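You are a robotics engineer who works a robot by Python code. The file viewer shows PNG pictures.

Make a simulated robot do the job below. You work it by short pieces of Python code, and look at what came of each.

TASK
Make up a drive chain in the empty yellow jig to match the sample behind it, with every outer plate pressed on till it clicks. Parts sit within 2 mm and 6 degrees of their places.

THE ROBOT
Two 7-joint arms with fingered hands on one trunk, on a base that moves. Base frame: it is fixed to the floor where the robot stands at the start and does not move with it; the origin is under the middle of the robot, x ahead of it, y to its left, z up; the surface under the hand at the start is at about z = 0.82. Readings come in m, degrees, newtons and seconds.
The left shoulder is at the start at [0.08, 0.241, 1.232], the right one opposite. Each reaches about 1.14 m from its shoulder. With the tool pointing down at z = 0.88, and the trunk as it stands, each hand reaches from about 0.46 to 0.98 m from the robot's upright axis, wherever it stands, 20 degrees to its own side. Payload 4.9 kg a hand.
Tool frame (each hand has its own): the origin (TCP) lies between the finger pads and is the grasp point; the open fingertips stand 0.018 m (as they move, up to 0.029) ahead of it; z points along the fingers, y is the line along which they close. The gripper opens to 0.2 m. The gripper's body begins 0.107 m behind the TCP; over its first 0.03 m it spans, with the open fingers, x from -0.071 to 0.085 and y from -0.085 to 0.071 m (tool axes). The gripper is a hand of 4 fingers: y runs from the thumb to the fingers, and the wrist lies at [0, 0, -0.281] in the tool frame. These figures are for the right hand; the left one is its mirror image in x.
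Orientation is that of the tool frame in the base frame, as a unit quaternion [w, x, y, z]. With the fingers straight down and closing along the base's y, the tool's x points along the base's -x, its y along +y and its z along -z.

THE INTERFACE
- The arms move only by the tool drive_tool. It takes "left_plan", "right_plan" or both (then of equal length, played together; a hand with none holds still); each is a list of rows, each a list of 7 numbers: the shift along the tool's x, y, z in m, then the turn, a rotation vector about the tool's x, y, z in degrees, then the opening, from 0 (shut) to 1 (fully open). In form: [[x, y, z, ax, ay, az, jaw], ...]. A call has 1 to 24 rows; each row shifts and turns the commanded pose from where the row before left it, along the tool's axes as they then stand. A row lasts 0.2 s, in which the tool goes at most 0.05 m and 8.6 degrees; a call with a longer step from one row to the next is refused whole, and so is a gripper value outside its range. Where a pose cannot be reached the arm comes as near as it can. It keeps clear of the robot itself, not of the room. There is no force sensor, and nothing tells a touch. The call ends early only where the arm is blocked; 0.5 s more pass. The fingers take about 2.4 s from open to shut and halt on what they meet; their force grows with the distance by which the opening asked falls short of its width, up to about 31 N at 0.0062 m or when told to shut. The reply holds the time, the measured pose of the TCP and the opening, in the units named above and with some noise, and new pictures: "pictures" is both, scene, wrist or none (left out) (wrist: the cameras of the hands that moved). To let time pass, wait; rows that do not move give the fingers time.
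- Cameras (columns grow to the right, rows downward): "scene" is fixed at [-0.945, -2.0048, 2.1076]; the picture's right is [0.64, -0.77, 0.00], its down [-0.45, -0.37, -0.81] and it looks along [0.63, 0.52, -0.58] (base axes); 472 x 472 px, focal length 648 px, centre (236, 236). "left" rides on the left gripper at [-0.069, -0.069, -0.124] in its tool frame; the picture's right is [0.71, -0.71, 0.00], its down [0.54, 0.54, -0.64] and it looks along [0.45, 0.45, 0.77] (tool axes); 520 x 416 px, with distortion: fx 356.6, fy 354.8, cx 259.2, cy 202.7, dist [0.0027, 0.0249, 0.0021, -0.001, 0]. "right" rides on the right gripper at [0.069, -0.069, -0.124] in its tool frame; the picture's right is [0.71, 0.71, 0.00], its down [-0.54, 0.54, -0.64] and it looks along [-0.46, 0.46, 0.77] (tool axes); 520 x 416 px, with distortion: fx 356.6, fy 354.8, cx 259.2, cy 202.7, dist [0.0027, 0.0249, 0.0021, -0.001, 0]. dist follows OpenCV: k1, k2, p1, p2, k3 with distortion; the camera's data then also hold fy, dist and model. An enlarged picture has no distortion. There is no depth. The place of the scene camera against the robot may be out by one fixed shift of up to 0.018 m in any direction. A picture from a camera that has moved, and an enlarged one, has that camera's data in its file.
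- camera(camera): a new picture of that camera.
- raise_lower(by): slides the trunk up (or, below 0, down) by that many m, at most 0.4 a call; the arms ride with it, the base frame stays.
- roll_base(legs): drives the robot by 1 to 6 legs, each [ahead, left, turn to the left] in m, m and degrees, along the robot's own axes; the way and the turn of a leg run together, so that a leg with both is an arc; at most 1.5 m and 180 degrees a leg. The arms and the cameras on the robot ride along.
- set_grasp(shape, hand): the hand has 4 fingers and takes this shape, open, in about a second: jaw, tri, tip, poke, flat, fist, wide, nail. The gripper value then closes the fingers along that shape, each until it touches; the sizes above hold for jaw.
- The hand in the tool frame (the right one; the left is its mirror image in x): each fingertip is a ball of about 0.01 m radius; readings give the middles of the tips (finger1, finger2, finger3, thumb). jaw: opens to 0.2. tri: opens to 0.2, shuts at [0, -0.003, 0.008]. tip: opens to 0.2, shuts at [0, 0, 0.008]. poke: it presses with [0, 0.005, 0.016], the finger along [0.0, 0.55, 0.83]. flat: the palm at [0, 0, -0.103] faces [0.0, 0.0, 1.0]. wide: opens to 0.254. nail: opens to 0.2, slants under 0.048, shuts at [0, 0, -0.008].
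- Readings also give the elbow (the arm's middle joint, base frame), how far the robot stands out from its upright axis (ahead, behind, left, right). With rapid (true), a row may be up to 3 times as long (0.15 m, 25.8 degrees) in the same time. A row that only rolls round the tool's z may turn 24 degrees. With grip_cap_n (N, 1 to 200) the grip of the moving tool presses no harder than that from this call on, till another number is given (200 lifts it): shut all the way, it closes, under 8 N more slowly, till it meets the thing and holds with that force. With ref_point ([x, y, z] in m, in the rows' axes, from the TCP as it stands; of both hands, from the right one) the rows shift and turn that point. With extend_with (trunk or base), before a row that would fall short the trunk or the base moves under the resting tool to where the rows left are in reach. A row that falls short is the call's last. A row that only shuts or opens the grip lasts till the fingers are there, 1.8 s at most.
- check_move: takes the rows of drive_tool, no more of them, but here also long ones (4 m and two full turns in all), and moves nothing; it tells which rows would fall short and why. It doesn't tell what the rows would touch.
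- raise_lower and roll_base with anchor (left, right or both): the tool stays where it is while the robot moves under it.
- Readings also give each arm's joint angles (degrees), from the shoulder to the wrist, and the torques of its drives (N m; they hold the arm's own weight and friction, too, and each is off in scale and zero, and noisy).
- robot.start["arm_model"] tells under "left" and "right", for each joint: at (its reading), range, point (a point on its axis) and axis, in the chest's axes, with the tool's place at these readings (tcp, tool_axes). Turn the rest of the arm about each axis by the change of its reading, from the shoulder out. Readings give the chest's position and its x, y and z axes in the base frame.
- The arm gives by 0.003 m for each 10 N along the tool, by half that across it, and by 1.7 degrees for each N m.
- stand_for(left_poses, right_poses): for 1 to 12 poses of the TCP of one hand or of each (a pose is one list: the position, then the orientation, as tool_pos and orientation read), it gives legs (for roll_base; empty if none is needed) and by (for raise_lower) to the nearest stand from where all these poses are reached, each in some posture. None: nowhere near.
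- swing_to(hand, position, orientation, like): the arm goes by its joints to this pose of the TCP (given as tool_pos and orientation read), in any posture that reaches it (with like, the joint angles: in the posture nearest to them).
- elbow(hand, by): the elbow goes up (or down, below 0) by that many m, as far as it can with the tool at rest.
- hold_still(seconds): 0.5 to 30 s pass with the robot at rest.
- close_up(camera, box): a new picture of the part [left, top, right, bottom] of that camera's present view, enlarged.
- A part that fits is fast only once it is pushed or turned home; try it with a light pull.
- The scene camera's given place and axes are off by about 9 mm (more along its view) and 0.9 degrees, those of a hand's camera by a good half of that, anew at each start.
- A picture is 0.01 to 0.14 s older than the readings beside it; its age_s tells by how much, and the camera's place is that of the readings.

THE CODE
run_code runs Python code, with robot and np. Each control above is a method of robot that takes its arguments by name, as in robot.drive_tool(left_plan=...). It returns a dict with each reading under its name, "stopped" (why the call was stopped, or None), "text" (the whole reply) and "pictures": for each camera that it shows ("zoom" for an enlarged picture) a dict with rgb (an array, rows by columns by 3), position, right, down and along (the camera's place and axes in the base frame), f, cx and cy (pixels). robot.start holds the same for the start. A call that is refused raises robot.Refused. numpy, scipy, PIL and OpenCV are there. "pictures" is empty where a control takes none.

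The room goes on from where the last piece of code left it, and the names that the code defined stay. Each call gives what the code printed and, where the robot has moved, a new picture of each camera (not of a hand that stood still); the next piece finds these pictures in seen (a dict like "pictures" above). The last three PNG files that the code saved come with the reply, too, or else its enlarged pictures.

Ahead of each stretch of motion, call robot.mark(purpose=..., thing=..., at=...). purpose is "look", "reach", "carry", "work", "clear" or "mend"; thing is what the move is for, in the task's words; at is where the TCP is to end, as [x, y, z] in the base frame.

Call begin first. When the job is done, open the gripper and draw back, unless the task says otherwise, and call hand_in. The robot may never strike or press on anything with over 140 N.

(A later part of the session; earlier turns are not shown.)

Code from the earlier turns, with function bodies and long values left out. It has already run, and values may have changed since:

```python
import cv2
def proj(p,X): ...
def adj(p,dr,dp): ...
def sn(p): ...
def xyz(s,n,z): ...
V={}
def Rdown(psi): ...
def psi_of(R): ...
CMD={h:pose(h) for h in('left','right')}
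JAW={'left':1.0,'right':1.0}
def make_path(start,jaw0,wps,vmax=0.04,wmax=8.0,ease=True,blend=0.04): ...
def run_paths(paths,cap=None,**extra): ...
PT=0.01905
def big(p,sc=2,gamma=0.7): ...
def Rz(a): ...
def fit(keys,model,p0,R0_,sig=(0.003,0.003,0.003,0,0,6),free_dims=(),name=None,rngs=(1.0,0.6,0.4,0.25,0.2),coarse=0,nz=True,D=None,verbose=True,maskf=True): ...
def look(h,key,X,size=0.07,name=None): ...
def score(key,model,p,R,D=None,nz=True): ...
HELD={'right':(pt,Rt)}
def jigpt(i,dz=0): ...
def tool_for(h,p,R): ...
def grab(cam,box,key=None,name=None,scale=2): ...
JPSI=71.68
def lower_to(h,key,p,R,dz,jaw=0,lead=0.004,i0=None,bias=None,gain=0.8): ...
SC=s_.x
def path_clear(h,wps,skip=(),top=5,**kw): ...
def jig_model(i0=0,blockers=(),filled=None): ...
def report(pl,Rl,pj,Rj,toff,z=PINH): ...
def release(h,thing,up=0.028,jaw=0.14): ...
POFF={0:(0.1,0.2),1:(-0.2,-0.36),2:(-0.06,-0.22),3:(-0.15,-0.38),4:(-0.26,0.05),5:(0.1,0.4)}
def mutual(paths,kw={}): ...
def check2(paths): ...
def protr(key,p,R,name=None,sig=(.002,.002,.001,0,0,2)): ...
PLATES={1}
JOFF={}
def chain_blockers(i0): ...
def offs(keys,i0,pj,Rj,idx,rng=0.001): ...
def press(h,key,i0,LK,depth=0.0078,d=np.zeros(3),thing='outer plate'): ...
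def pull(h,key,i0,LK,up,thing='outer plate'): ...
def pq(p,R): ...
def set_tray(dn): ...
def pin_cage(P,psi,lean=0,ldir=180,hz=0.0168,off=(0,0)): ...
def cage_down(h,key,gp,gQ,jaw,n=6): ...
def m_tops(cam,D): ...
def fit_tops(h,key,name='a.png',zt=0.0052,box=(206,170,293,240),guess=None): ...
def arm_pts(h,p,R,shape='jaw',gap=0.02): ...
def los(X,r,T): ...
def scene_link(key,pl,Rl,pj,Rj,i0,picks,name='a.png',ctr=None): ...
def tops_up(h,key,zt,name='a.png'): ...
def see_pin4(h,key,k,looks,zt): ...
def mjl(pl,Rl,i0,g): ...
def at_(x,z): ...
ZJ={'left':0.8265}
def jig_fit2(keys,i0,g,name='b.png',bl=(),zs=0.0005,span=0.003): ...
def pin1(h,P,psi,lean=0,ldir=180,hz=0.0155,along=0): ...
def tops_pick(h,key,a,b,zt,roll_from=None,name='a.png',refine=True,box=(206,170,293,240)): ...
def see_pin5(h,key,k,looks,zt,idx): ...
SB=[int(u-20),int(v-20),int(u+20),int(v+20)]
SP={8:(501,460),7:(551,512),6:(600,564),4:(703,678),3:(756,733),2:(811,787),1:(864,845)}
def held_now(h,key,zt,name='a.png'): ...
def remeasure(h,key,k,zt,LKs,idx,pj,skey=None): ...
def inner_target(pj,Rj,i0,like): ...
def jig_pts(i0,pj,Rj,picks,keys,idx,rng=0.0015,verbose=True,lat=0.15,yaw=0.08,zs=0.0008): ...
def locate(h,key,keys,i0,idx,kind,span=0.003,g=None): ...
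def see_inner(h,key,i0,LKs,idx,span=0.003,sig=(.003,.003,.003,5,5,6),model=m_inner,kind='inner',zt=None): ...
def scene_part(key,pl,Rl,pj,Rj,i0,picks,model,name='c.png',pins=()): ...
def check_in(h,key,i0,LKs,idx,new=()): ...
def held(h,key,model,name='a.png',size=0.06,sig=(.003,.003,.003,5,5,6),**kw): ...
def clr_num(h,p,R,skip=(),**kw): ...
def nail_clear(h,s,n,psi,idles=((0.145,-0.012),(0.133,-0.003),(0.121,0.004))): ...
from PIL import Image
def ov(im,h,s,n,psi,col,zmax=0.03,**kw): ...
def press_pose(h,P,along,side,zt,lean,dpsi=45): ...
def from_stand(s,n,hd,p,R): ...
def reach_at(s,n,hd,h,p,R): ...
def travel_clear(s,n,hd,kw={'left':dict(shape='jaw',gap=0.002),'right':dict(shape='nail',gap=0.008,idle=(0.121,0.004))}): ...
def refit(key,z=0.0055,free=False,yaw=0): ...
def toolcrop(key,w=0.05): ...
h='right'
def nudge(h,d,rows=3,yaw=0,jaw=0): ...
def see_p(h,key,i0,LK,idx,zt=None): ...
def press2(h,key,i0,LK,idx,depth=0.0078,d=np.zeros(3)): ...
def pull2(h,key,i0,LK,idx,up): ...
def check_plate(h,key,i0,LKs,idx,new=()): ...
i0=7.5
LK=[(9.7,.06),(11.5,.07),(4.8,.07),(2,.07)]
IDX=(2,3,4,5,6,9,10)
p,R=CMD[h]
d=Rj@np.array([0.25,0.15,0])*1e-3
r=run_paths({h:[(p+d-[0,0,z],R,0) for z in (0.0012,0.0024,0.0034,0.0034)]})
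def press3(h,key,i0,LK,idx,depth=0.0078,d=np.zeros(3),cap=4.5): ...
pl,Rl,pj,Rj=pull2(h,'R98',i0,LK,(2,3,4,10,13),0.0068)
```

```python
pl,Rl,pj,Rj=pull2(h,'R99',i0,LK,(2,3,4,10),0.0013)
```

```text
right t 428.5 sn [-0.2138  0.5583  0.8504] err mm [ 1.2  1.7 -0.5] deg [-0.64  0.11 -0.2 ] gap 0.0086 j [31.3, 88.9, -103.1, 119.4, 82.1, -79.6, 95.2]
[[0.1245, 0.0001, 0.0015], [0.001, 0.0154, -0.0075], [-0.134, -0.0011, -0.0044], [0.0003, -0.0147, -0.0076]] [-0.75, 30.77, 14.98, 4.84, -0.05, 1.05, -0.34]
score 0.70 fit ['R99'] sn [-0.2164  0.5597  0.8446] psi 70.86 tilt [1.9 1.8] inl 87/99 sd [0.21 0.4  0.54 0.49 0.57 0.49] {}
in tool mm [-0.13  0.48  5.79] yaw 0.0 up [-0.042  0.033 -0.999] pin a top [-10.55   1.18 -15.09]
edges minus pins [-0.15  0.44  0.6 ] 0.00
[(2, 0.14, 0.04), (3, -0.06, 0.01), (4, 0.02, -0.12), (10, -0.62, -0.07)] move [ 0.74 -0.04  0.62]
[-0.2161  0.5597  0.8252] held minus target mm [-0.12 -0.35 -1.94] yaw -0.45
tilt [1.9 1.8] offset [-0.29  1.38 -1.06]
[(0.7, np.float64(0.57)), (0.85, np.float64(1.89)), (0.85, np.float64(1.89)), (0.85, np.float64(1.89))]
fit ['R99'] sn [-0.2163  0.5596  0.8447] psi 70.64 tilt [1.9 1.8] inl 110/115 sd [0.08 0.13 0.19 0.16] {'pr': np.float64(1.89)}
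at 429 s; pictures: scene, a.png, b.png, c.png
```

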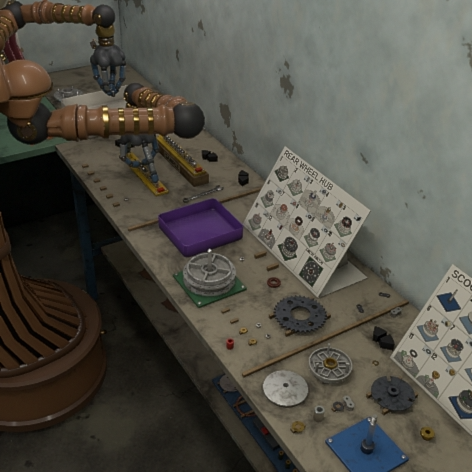

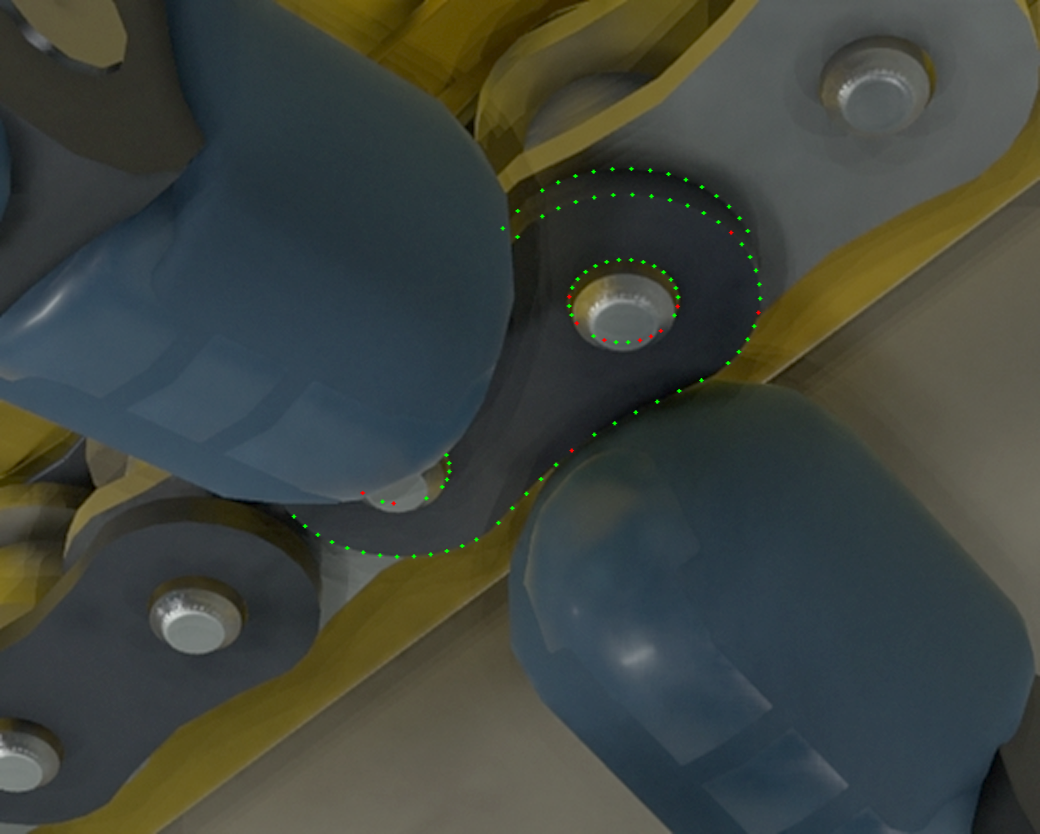

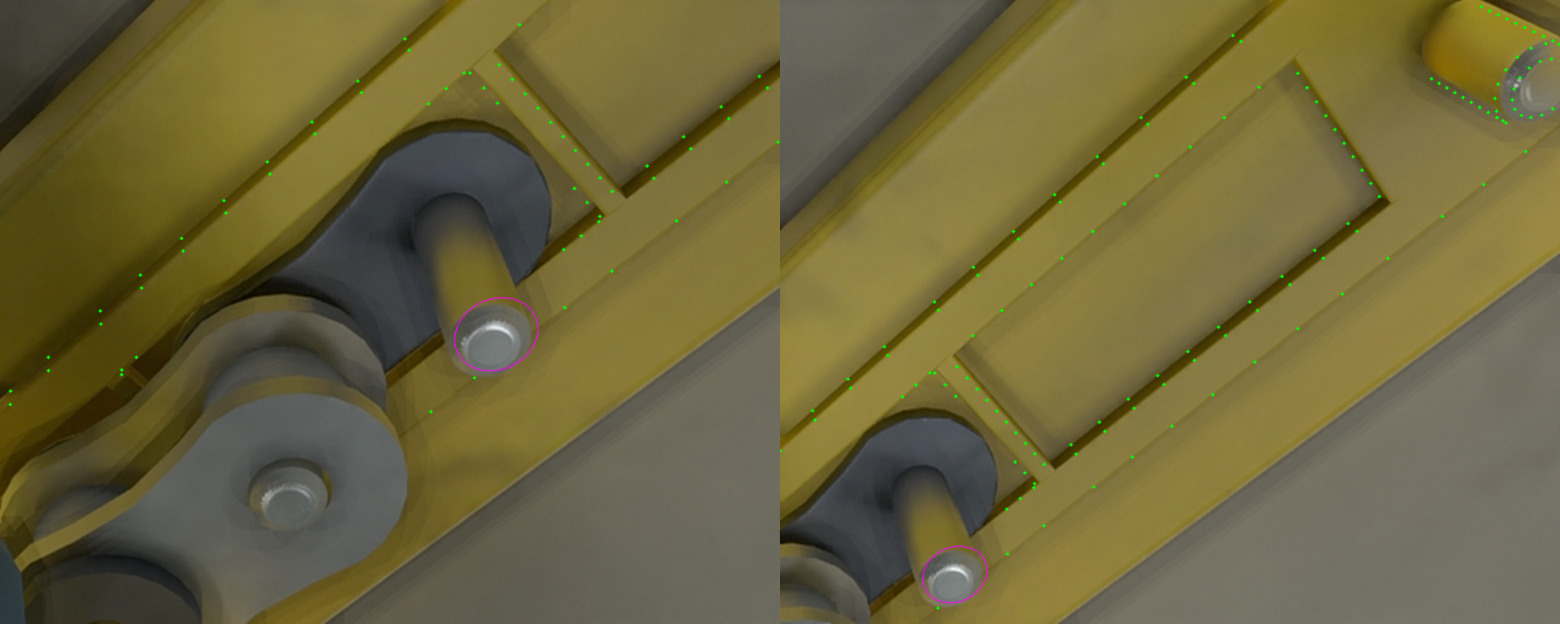

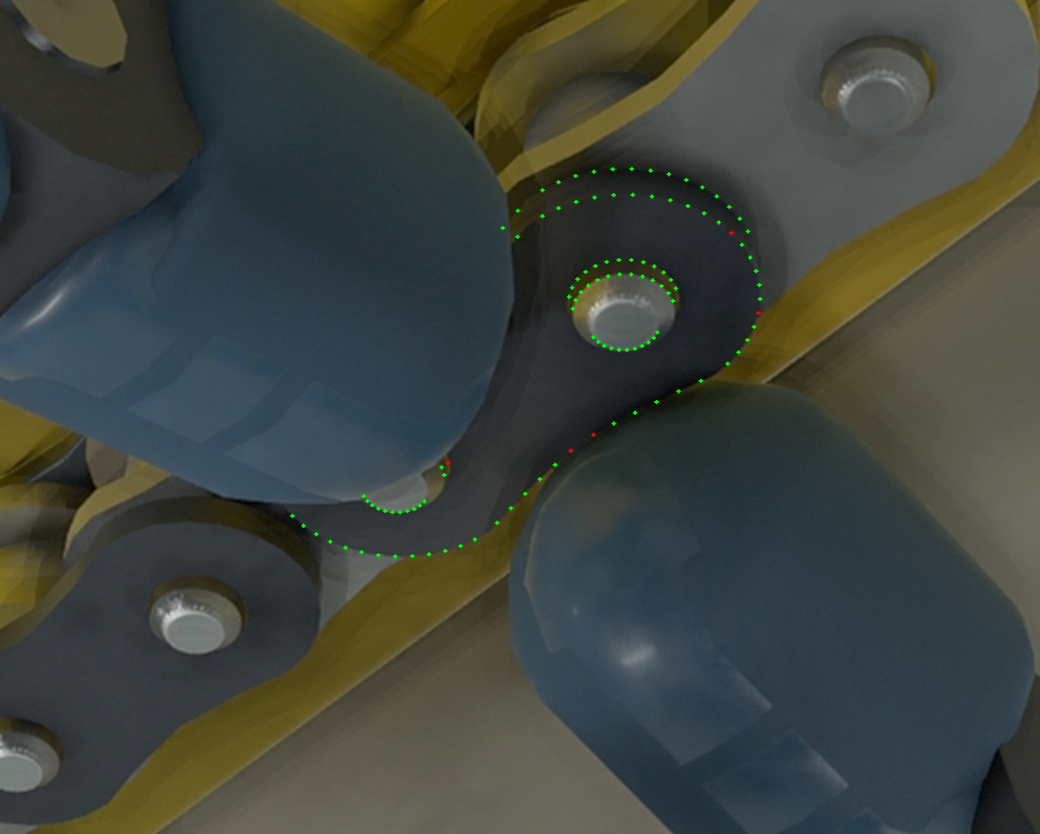

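```python
p,R=CMD[h]
r=run_paths({h:[(p-[0,0,z],R,0) for z in (0.0016,0.0032,0.0044,0.0044)]});print(r[h+'_fingertips'],r[h+'_joint torques'])
r=release(h,'outer plate',up=0.03,jaw=0.15);PLATES.add(4);print(r[h+'_fingertips'])
pj,Rj,o_=check_plate(h,'R100',i0,[(9.7,.06),(11.7,.08),(4.3,.07),(1.5,.07)],(1,2,3,4,10,13),(1,2,3,4,5,6,7,8,9,10,13))
```

```text
right t 429.4 sn [-0.2142  0.5568  0.8494] err mm [-0.3  1.8  2.9] deg [-0.83 -0.03 -0.14] gap 0.0087 j [31.1, 88.8, -103.3, 119.3, 81.9, -79.8, 95.4]
[[0.1229, 0.0001, 0.0027], [0.0013, 0.0153, -0.0093], [-0.1338, 0.0003, -0.0043], [0.0003, -0.0147, -0.0076]] [-1.33, 29.46, 10.66, 4.58, 0.42, 0.66, -0.07]
right t 431.6 sn [-0.2156  0.5587  0.876 ] err mm [ 1.  -0.2 -0.5] deg [-0.09 -0.07 -0.04] gap 0.0299 j [32.1, 90.9, -100.6, 120.5, 84.9, -80.4, 95.0]
[[0.1439, -0.0001, -0.0112], [-0.0002, 0.0251, -0.0079], [-0.1459, -0.0001, -0.0132], [0.0003, -0.0253, -0.0091]]
edges minus pins [-0.01  0.19  0.31] -0.04
[(1, -0.07, -0.11), (2, 0.01, 0.05), (3, 0.02, 0.06), (4, 0.14, -0.08), (10, -0.53, 0.01)] move [ 0.49 -0.01  0.41]
score 0.84 fit ['R100'] sn [-0.2162  0.5584  0.8432] psi 70.75 tilt [-0.1 -0.8] inl 145/152 sd [0.12 0.23 0.36 0.39 0.39 0.23] {}
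seat [-0.03  0.48 -0.64] yaw -0.9 tilt [-0.1 -0.8]
[(0.7, np.float64(0.49)), (0.85, np.float64(1.94)), (0.85, np.float64(1.94)), (0.85, np.float64(1.94))]
fit ['R100'] sn [-0.2161  0.5584  0.8433] psi 70.72 tilt [-0.1 -0.8] inl 142/152 sd [0.07 0.12 0.21 0.12] {'pr': np.float64(1.94)}
R100 {1: (0.43, -0.58), 2: (0.46, -0.52), 3: (-0.06, 0.08), 4: (0.05, 0.12), 5: (-0.4, 0.26), 7: (-0.32, 0.48), 8: (-0.27, 0.16), 9: (0.54, 0.49), 10: (-0.09, -0.43)}
at 432 s; pictures: scene, right, b.png, a.png
```

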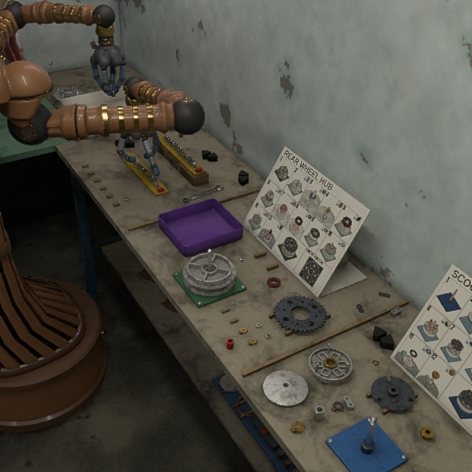

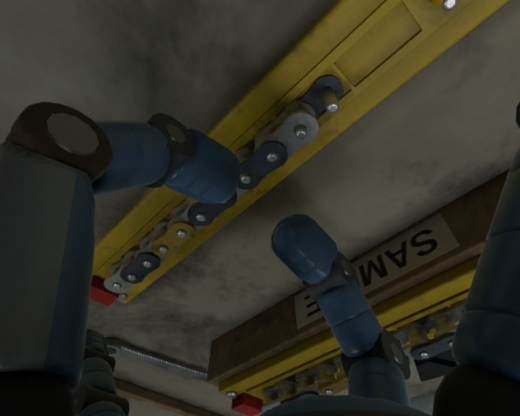

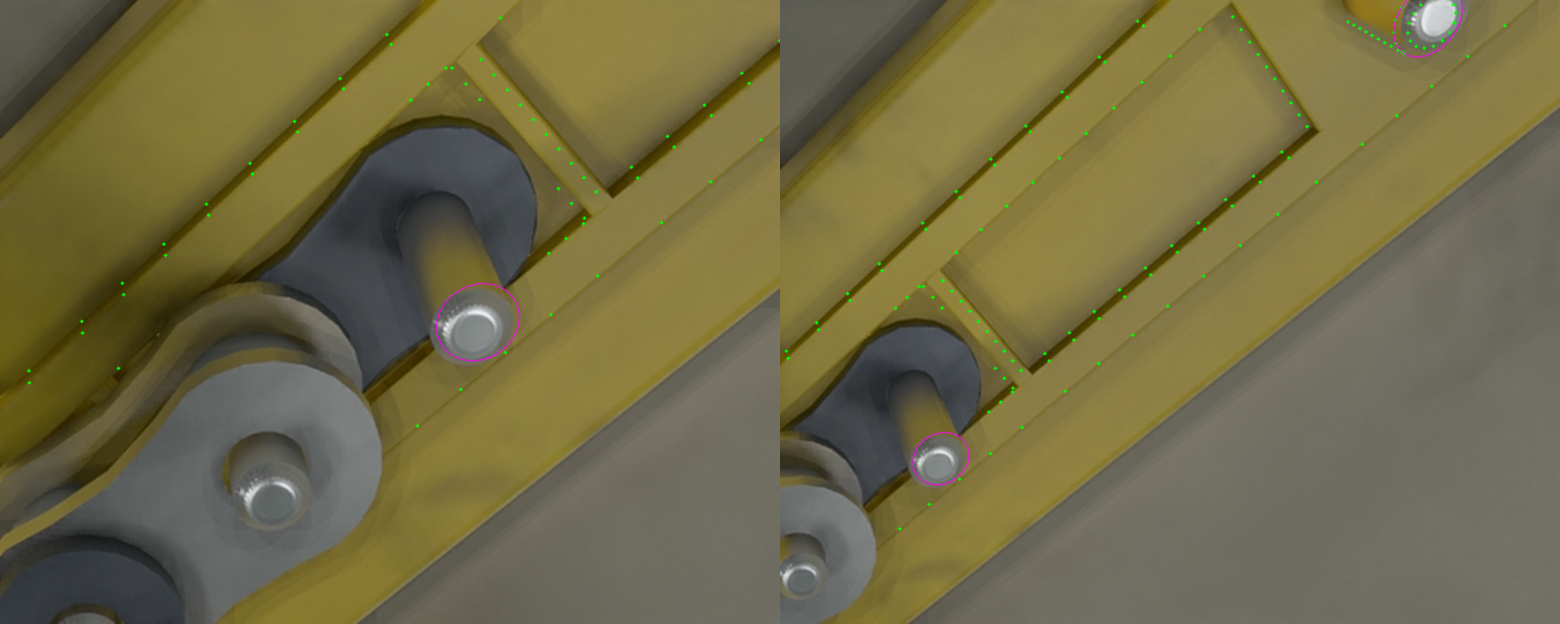

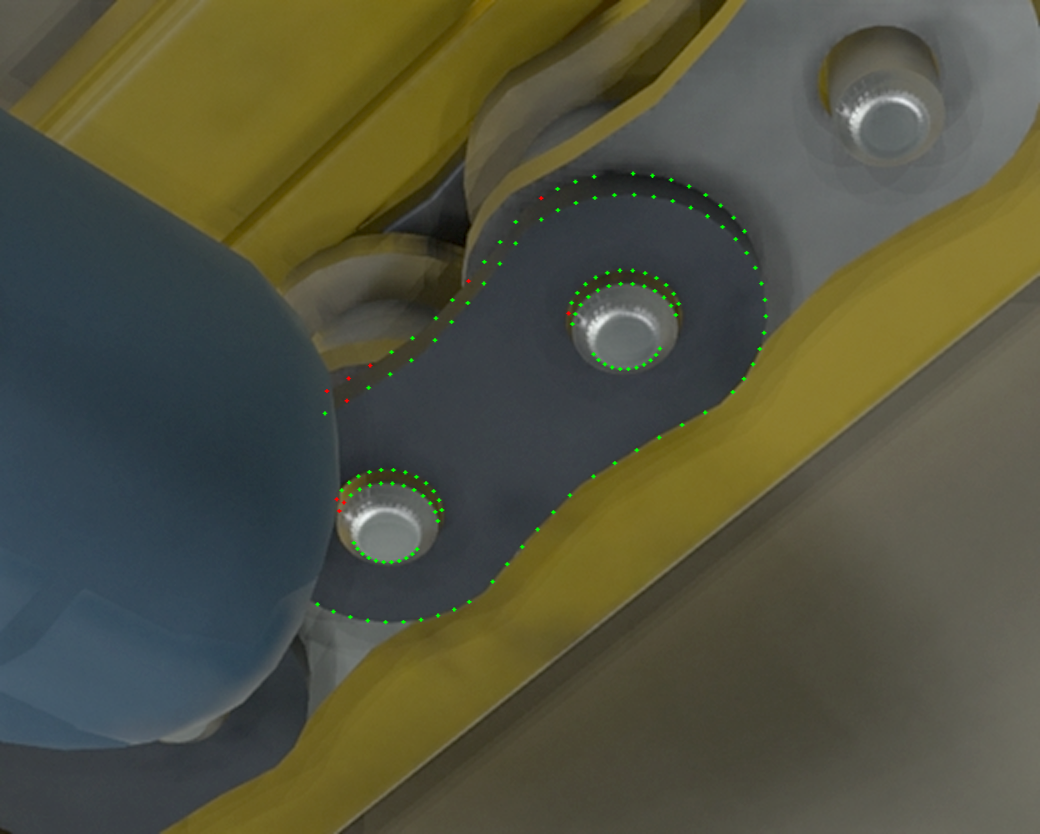

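```python
look(h,'R100s',jigpt(12.6,0.012)+JOFF[h],0.05)
keys=['R100m','R100k','R100s']
mj=jig_model(11.5,chain_blockers(11.5));best=[]
for dx in(0,0.0004,0.0008):
    q=fit(keys,mj,pj+Rj@[4*PT+dx,0,0],Rj,sig=(.001,.001,.001,0,0,0.5),rngs=(0.4,0.3,0.2),verbose=False);best.append((np.mean([score(k,mj,*q) for k in keys]),q));print(best[-1][0],np.round(Rj.T@(q[0]-pj)*1e3-[4*PT*1e3,0,0],2),psi_of(q[1]))
q=max(best,key=lambda a:a[0])[1]
q=fit(keys,mj,*q,sig=(.001,.001,.001,0,0,0.5),rngs=(0.2,0.2),name='a.png')
POFF[10]=(-.3,-.45);POFF[9]=(-.3,-.45)
offs(['R100','R100k','R100q','R100r','R100s'],11.5,q[0],q[1],(1,2,3,4,5,7,8,9,10,13),rng=0.0007)
```

```text
0.18192399746305968 [-0.04  0.16  0.32] 71.69577109744766
0.25818128114318395 [0.56 0.28 0.59] 71.72687528889716
0.2492636268137103 [0.68 0.03 0.01] 71.67727951148699
fit ['R100m', 'R100k', 'R100s'] sn [-0.1394  0.5586  0.8262] psi 71.73 tilt [0. 0.] inl 243/259 sd [0.07 0.01 0.15 0.03] {}
R100 {1: (0.59, -0.43), 2: (0.64, -0.42), 3: (0.0, 0.14), 4: (0.0, 0.15), 5: (-0.47, 0.35), 7: (-0.54, 0.45), 8: (-0.56, 0.16), 9: (0.13, 0.43), 10: (-0.54, -0.42)}
at 432 s; pictures: a.png
```

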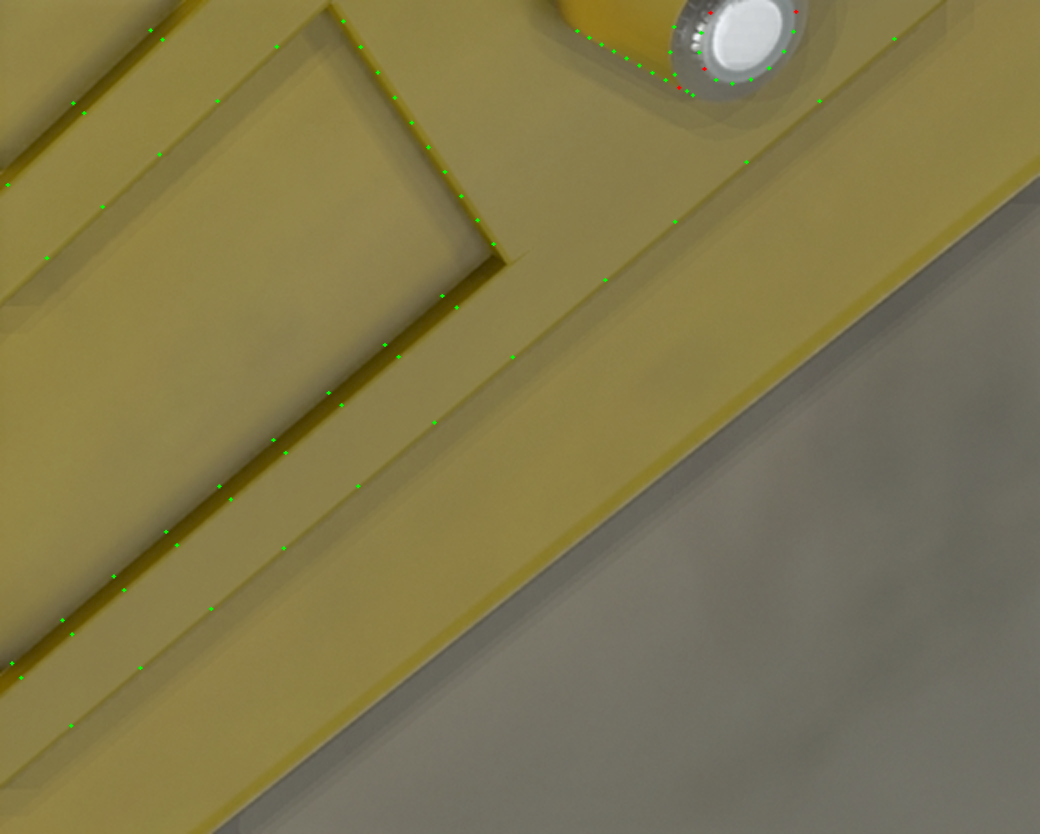

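```python
POFF.update({1:(.55,-.45),2:(.6,-.45),3:(0,.1),4:(0,.15),5:(-.47,.3),6:(-.5,.35),7:(-.54,.45),8:(-.56,.16),9:(-.54,-.4),10:(-.54,-.42)})
JOFF['right']=(q[0]-jigpt(11.5))*[1,1,0];print(sn(JOFF['right']),sn(JOFF['left']))
h='left';HELD[h]=tops_pick(h,'L90',*tops_pick.last,0.006)
i0=11.5
pj=np.r_[(jigpt(i0)+JOFF['right']*0.5+JOFF['left']*0.5)[:2],ZJ[h]]
gp,gQ=tool_for(h,pj+[0,0,0.02],Rz(JPSI+180));print(sn(gp),psi_of(gQ),np.round(gQ[:,2],3))
wl=[(xyz(0.03,0.565,1.02),gQ,0,0.012),(gp+[0,0,0.06],gQ,0,0.03),(gp,gQ,0,0.015)]
p,R=CMD['right']
wr=[(p+xyz(-0.02,0,0.05),R,0.13),(xyz(-0.46,0.54,1.0),Rdown(70),0.13)]
pl_=make_path(CMD['left'],0,wl);pr_=make_path(CMD['right'],JAW['right'],wr)
print(len(pl_),len(pr_),mutual({'left':pl_,'right':pr_},{'left':dict(shape='jaw'),'right':dict(shape='nail')}))
print(path_clear('left',wl,shape='jaw'),path_clear('right',wr,shape='nail'));print(check2({'left':pl_,'right':pr_})[:100])
```

```text
[ 0.00038917 -0.00092689  0.        ] [ 0.00227501 -0.00431948  0.        ]
picks (np.float64(496.0), np.float64(256.5)) (np.float64(506.0), np.float64(613.0)) tops [-0.9   1.76  6.  ] [12.65 15.15  6.34] yaw 44.7 up [ 0.013  0.012 -1.   ]
[-0.12820566  0.55878579  0.8734999 ] -63.6465414766374 [-0.006 -0.017 -1.   ]
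15 9 0.11860482667973259
15 rows; jig pins 8 jig 22 rubber0 84 sample 91 sample chain 99 9 rows; jig pins 38 jig 55 rubber0 67 sample 70 sample chain 72
every row is in reach
left fingertips at the last pose, as now bent (base frame): [[0.486, -0.287, 0
at 432 s; pictures: scene, a.png
```

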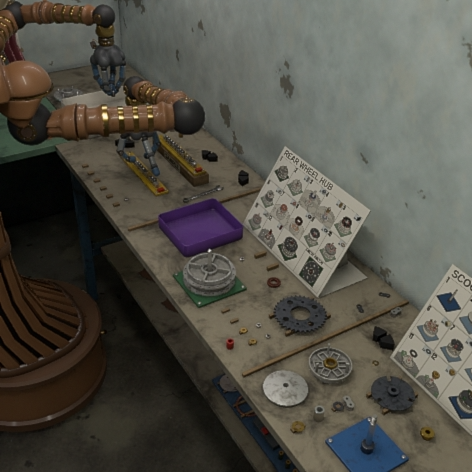

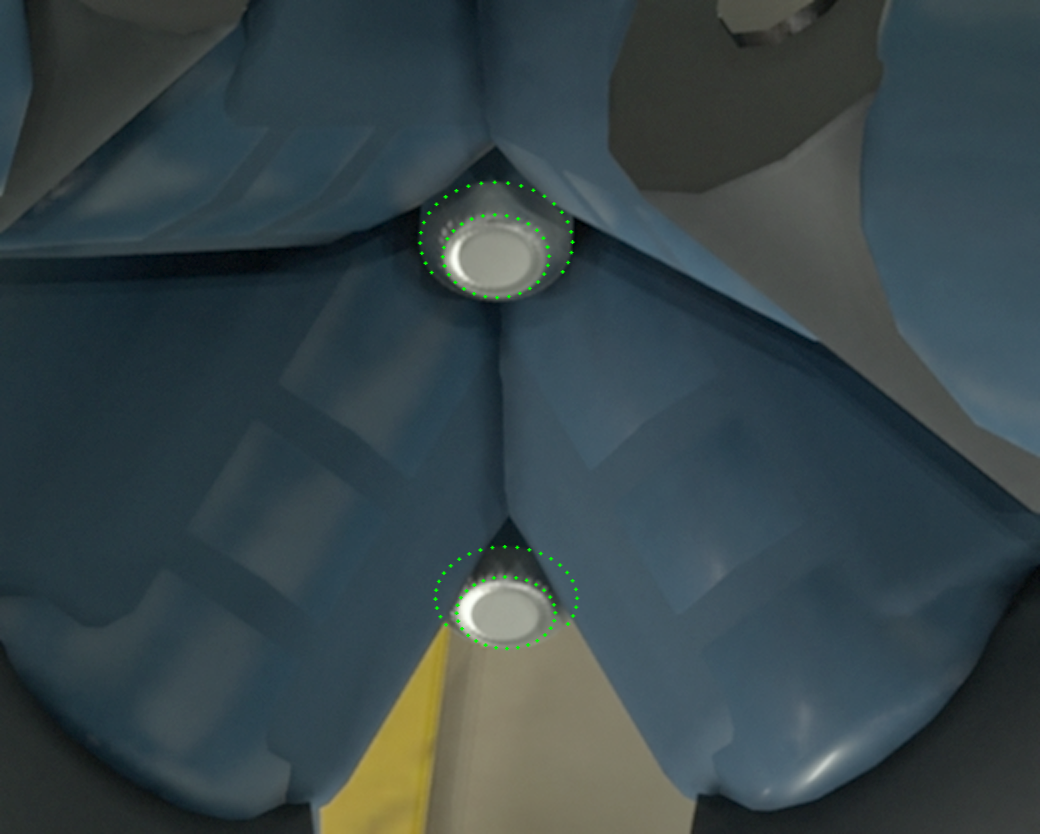

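```python
robot.mark(purpose='carry',thing='pin link',at=list(gp-[0,0,0.02]))
r=run_paths({'left':pl_,'right':pr_});print(r['left_fingertips'])
pl,Rl=held_now(h,'L91',0.006,'c.png')
look(h,'L91k',jigpt(13.2,0.008),0.06);look(h,'L91m',jigpt(8.5,0.012),0.07);look(h,'L91q',jigpt(5,0.012),0.08)
Image.fromarray(np.hstack([cv2.resize(big(V[k]),(780,624),interpolation=cv2.INTER_AREA) for k in('L91k','L91m')])).save('a.png')
```

```text
left t 435.6 sn [-0.1272  0.5592  0.8726] err mm [ 0.7  0.8 -0.9] deg [ 0.   -0.12  0.21] gap 0.0024 j [35.3, 82.6, -95.5, 119.9, 80.6, -87.9, -55.5]
right t 435.6 sn [-0.4587  0.539   1.0008] err mm [-0.6  1.6  0.8] deg [-0.03 -0.16 -0.11] gap 0.0274 j [68.4, 99.1, -86.6, 134.1, 98.5, -86.0, 73.0]
[[-0.0103, 0.0002, 0.0077], [-0.0011, 0.0112, 0.0083], [0.0096, 0.0, 0.0083], [0.0001, -0.011, 0.0074]]
picks (np.float64(497.5), np.float64(262.0)) (np.float64(510.5), np.float64(617.5)) tops [-0.67  1.91  6.  ] [12.97 15.21  6.35] yaw 44.3 up [ 0.013  0.013 -1.   ]
at 436 s; pictures: scene, right, left, c.png, a.png
```

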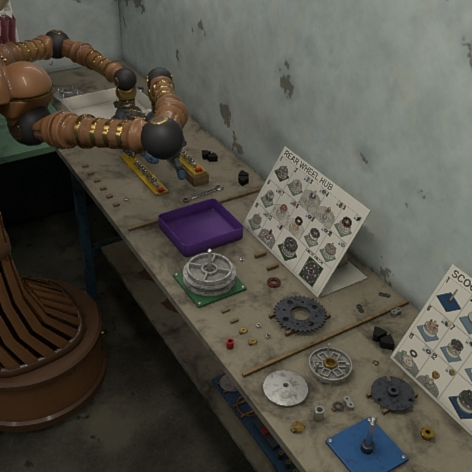

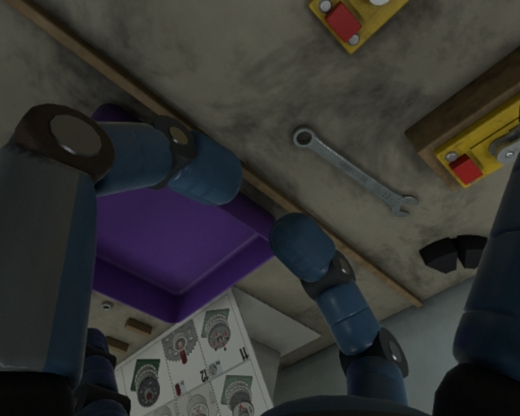

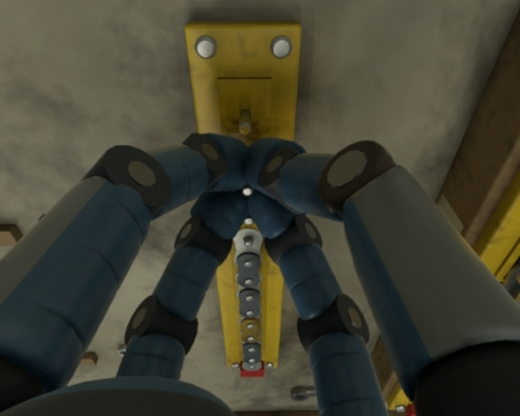

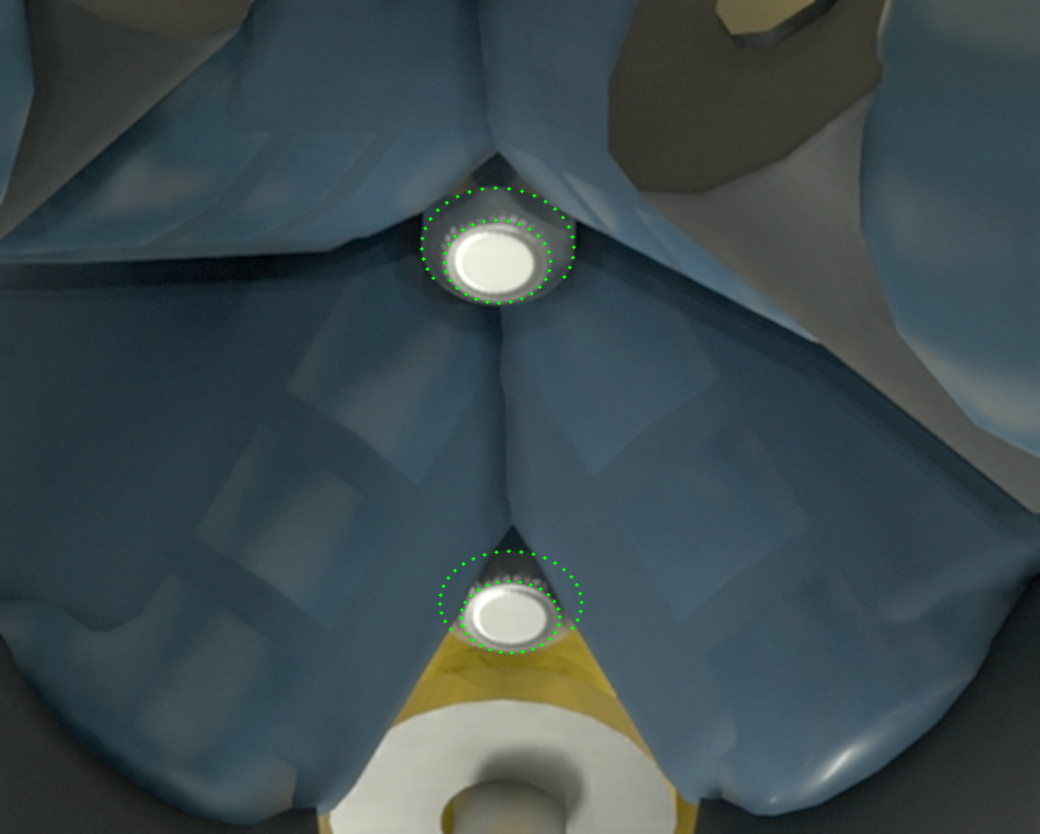

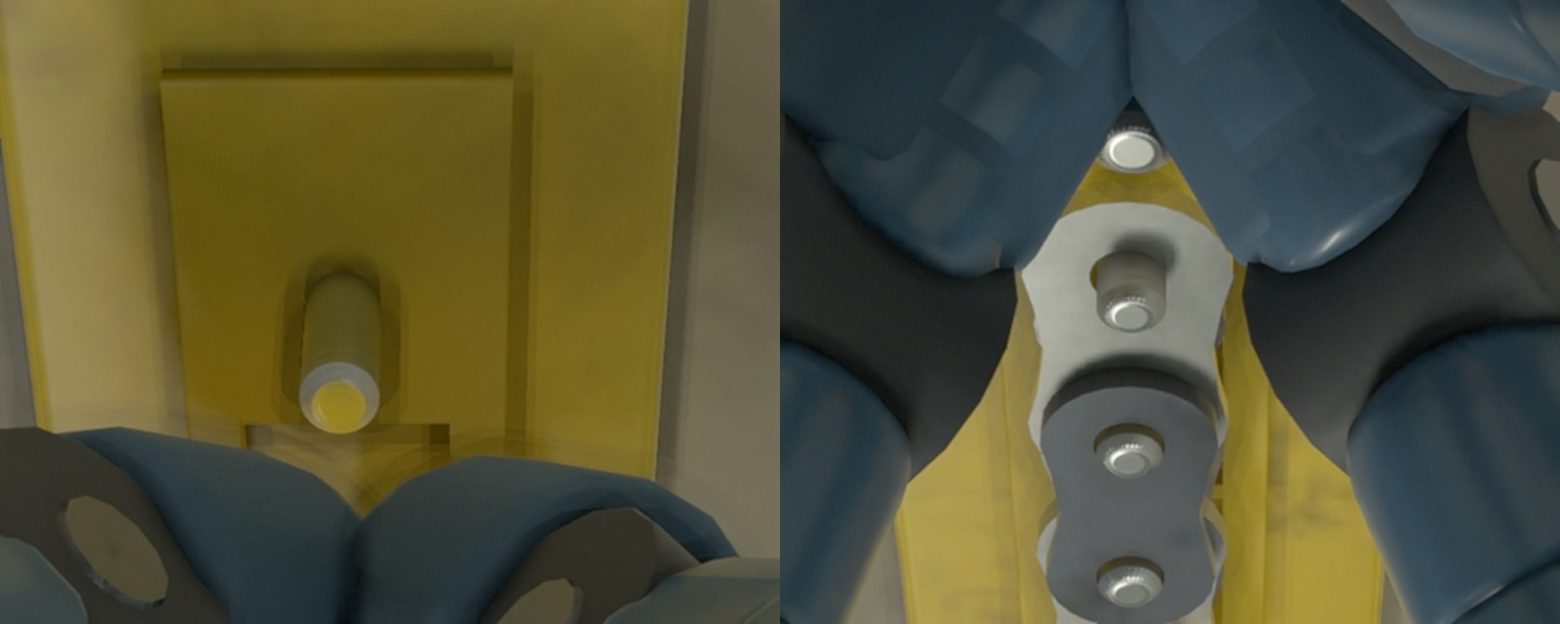

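```python
keys=['L91k','L91m','L91q']
JOFF[h]=JOFF['right']*0.5+JOFF['left']*0.5
pj,Rj=locate(h,'L91',keys,i0,(13,9,8,7,6,5,4,3),None,span=0.004)
for zt in(0.0051,0.006):
    pl,Rl=held_now(h,'L91',zt,None);report(pl,Rl,pj,Rj,np.zeros(3),z=0)
print(sn(pj),psi_of(Rj),SB,SP)
c=adj(robot.camera(camera='scene')['pictures']['scene'],SC[:3],SC[3:6]);u,v=proj(c,pj+[0,0,0.015])[0];print(u,v)
grab('scene',[int(u-30),int(v-34),int(u+48),int(v+44)],'S91','a.png');
```

```text
edges minus pins [-0.41  0.03 -0.92] 0.00
[(13, -0.01, -0.01), (9, 0.01, 0.01), (8, 0.08, 0.03), (7, 0.08, 0.03), (6, -0.03, 0.0), (5, -0.16, 0.03), (4, 0.0, -0.05), (3, 0.01, -0.04)] move [ 0.06 -0.01  0.04]
picks (np.float64(497.5), np.float64(262.0)) (np.float64(511.5), np.float64(617.5)) tops [-1.15  1.4   5.1 ] [12.51 14.67  5.59] yaw 44.2 up [ 0.018  0.018 -1.   ]
held minus target mm [-0.1  -1.46 20.24] yaw 0.48
picks (np.float64(497.5), np.float64(262.0)) (np.float64(510.5), np.float64(617.5)) tops [-0.67  1.91  6.  ] [12.97 15.21  6.35] yaw 44.3 up [ 0.013  0.013 -1.   ]
held minus target mm [-0.97 -1.42 19.42] yaw 0.37
[-0.1368857   0.55552093  0.82669321] 71.92696031765018 [118, 144, 158, 184] {8: (501, 460), 7: (551, 512), 6: (600, 564), 4: (703, 678), 3: (756, 733), 2: (811, 787), 1: (864, 845)}
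130.7482559631073 156.51990354323448
at 436 s; pictures: b.png, a.png
```

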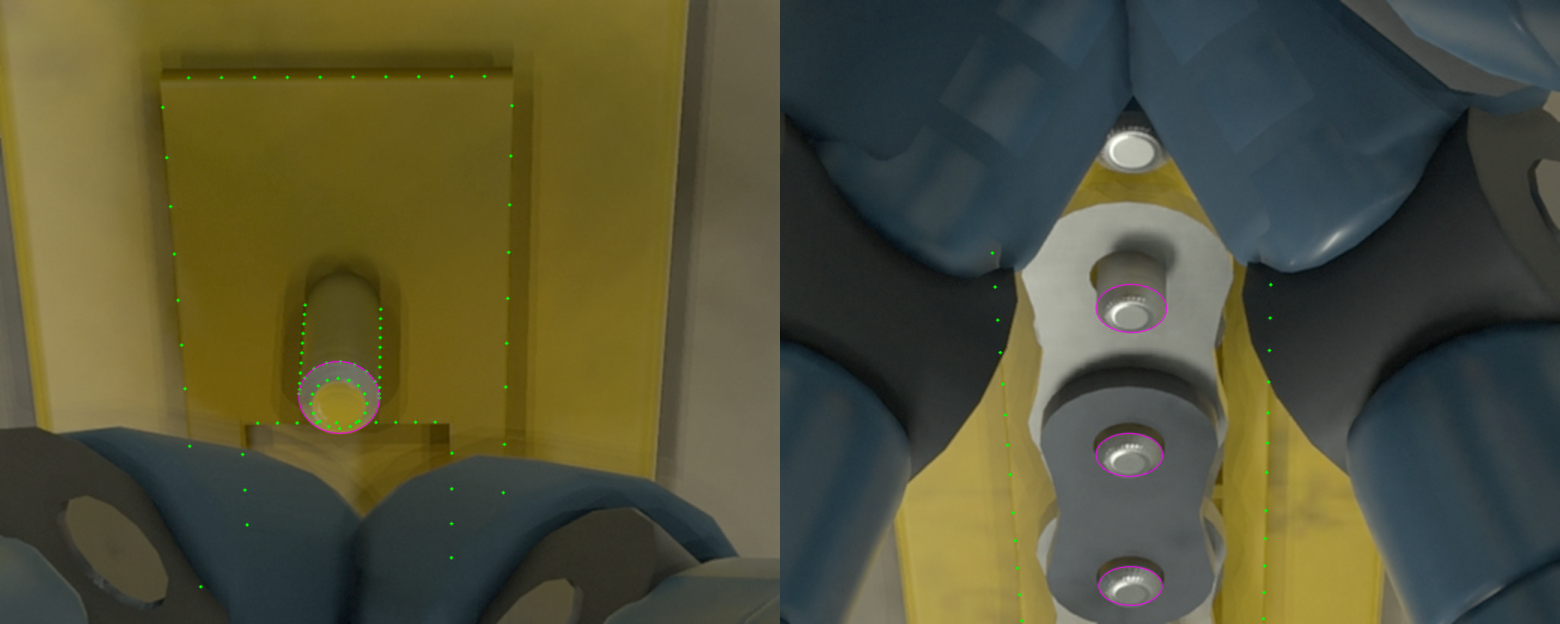

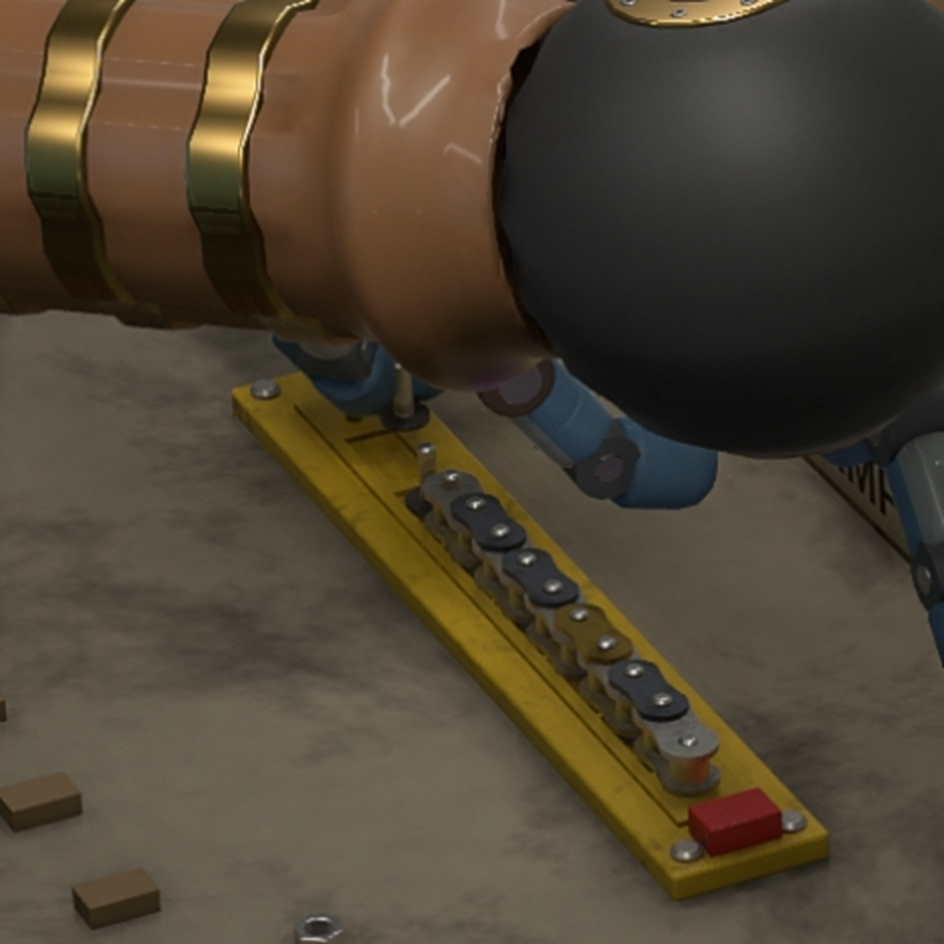

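```python
pl,Rl=held_now(h,'L91',0.0054,None)
r=lower_to(h,'L91',pj+Rj@[-0.0004,0,0],Rj@Rz(180),0.0042);print(r['left_fingertips'])
def see6(key,zt=0.0054,skey=None):
    keys=[key+k for k in 'kmq']
    pl,Rl=held_now(h,key,zt,'c.png')
    for kk,(i,sz) in zip(keys,[(13.4,.06),(8.7,.07),(5,.08)]): look(h,kk,jigpt(i,0.01)+JOFF[h],sz)
    pj,Rj=locate(h,key,keys,11.5,(13,10,9,8,7,6,5,4,3),None,span=0.002);print(np.round(sn(pj),4));report(pl,Rl,pj,Rj,np.zeros(3),z=0);print('tilt',np.round(np.degrees(np.arcsin(Rl[2,:2])),1))
    if skey: grab('scene',SB,skey);scene_link(skey,pl,Rl,pj,Rj,11.5,SP6,'a.png')
    return pl,Rl,pj,Rj
SP6={k:v for k,v in SP.items()}
pl,Rl,pj,Rj=see6('L92',skey='S92')
```

```text
picks (np.float64(497.5), np.float64(262.0)) (np.float64(511.5), np.float64(617.5)) tops [-0.99  1.57  5.4 ] [12.67 14.84  5.84] yaw 44.2 up [ 0.017  0.016 -1.   ]
left t 437.0 sn [-0.1276  0.5589  0.8571] err mm [ 1.5  0.  -0.6] deg [-0.09  0.12  0.13] gap 0.0024 j [35.4, 81.4, -97.5, 119.2, 79.1, -86.4, -56.6]
[[-0.0103, 0.0002, 0.0077], [-0.0011, 0.0112, 0.0083], [0.0096, 0.0, 0.0083], [0.0001, -0.011, 0.0074]]
picks (np.float64(497.0), np.float64(262.0)) (np.float64(511.5), np.float64(618.5)) tops [-1.    1.58  5.4 ] [12.68 14.84  5.78] yaw 44.1 up [ 0.014  0.014 -1.   ]
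edges minus pins [-0.64 -0.01 -1.3 ] -0.01
[(13, 0.05, -0.0), (10, -0.33, 0.07), (9, -0.06, 0.03), (8, -0.12, 0.02), (7, -0.03, -0.02), (6, -0.01, -0.07), (5, -0.08, -0.03), (4, 0.29, 0.03), (3, 0.18, -0.0)] move [0.06 0.   0.04]
[-0.1361  0.5546  0.8259]
held minus target mm [-0.19 -0.25  4.25] yaw 0.02
tilt [ 0.1 -0.3]
shift [[18.3, 4.4], [19.0, 3.2], [17.8, 2.1], [17.8, 4.6], [17.9, 4.0], [18.1, 3.9], [17.7, 4.1]]
at 437 s; pictures: scene, left, c.png, b.png, a.png
```

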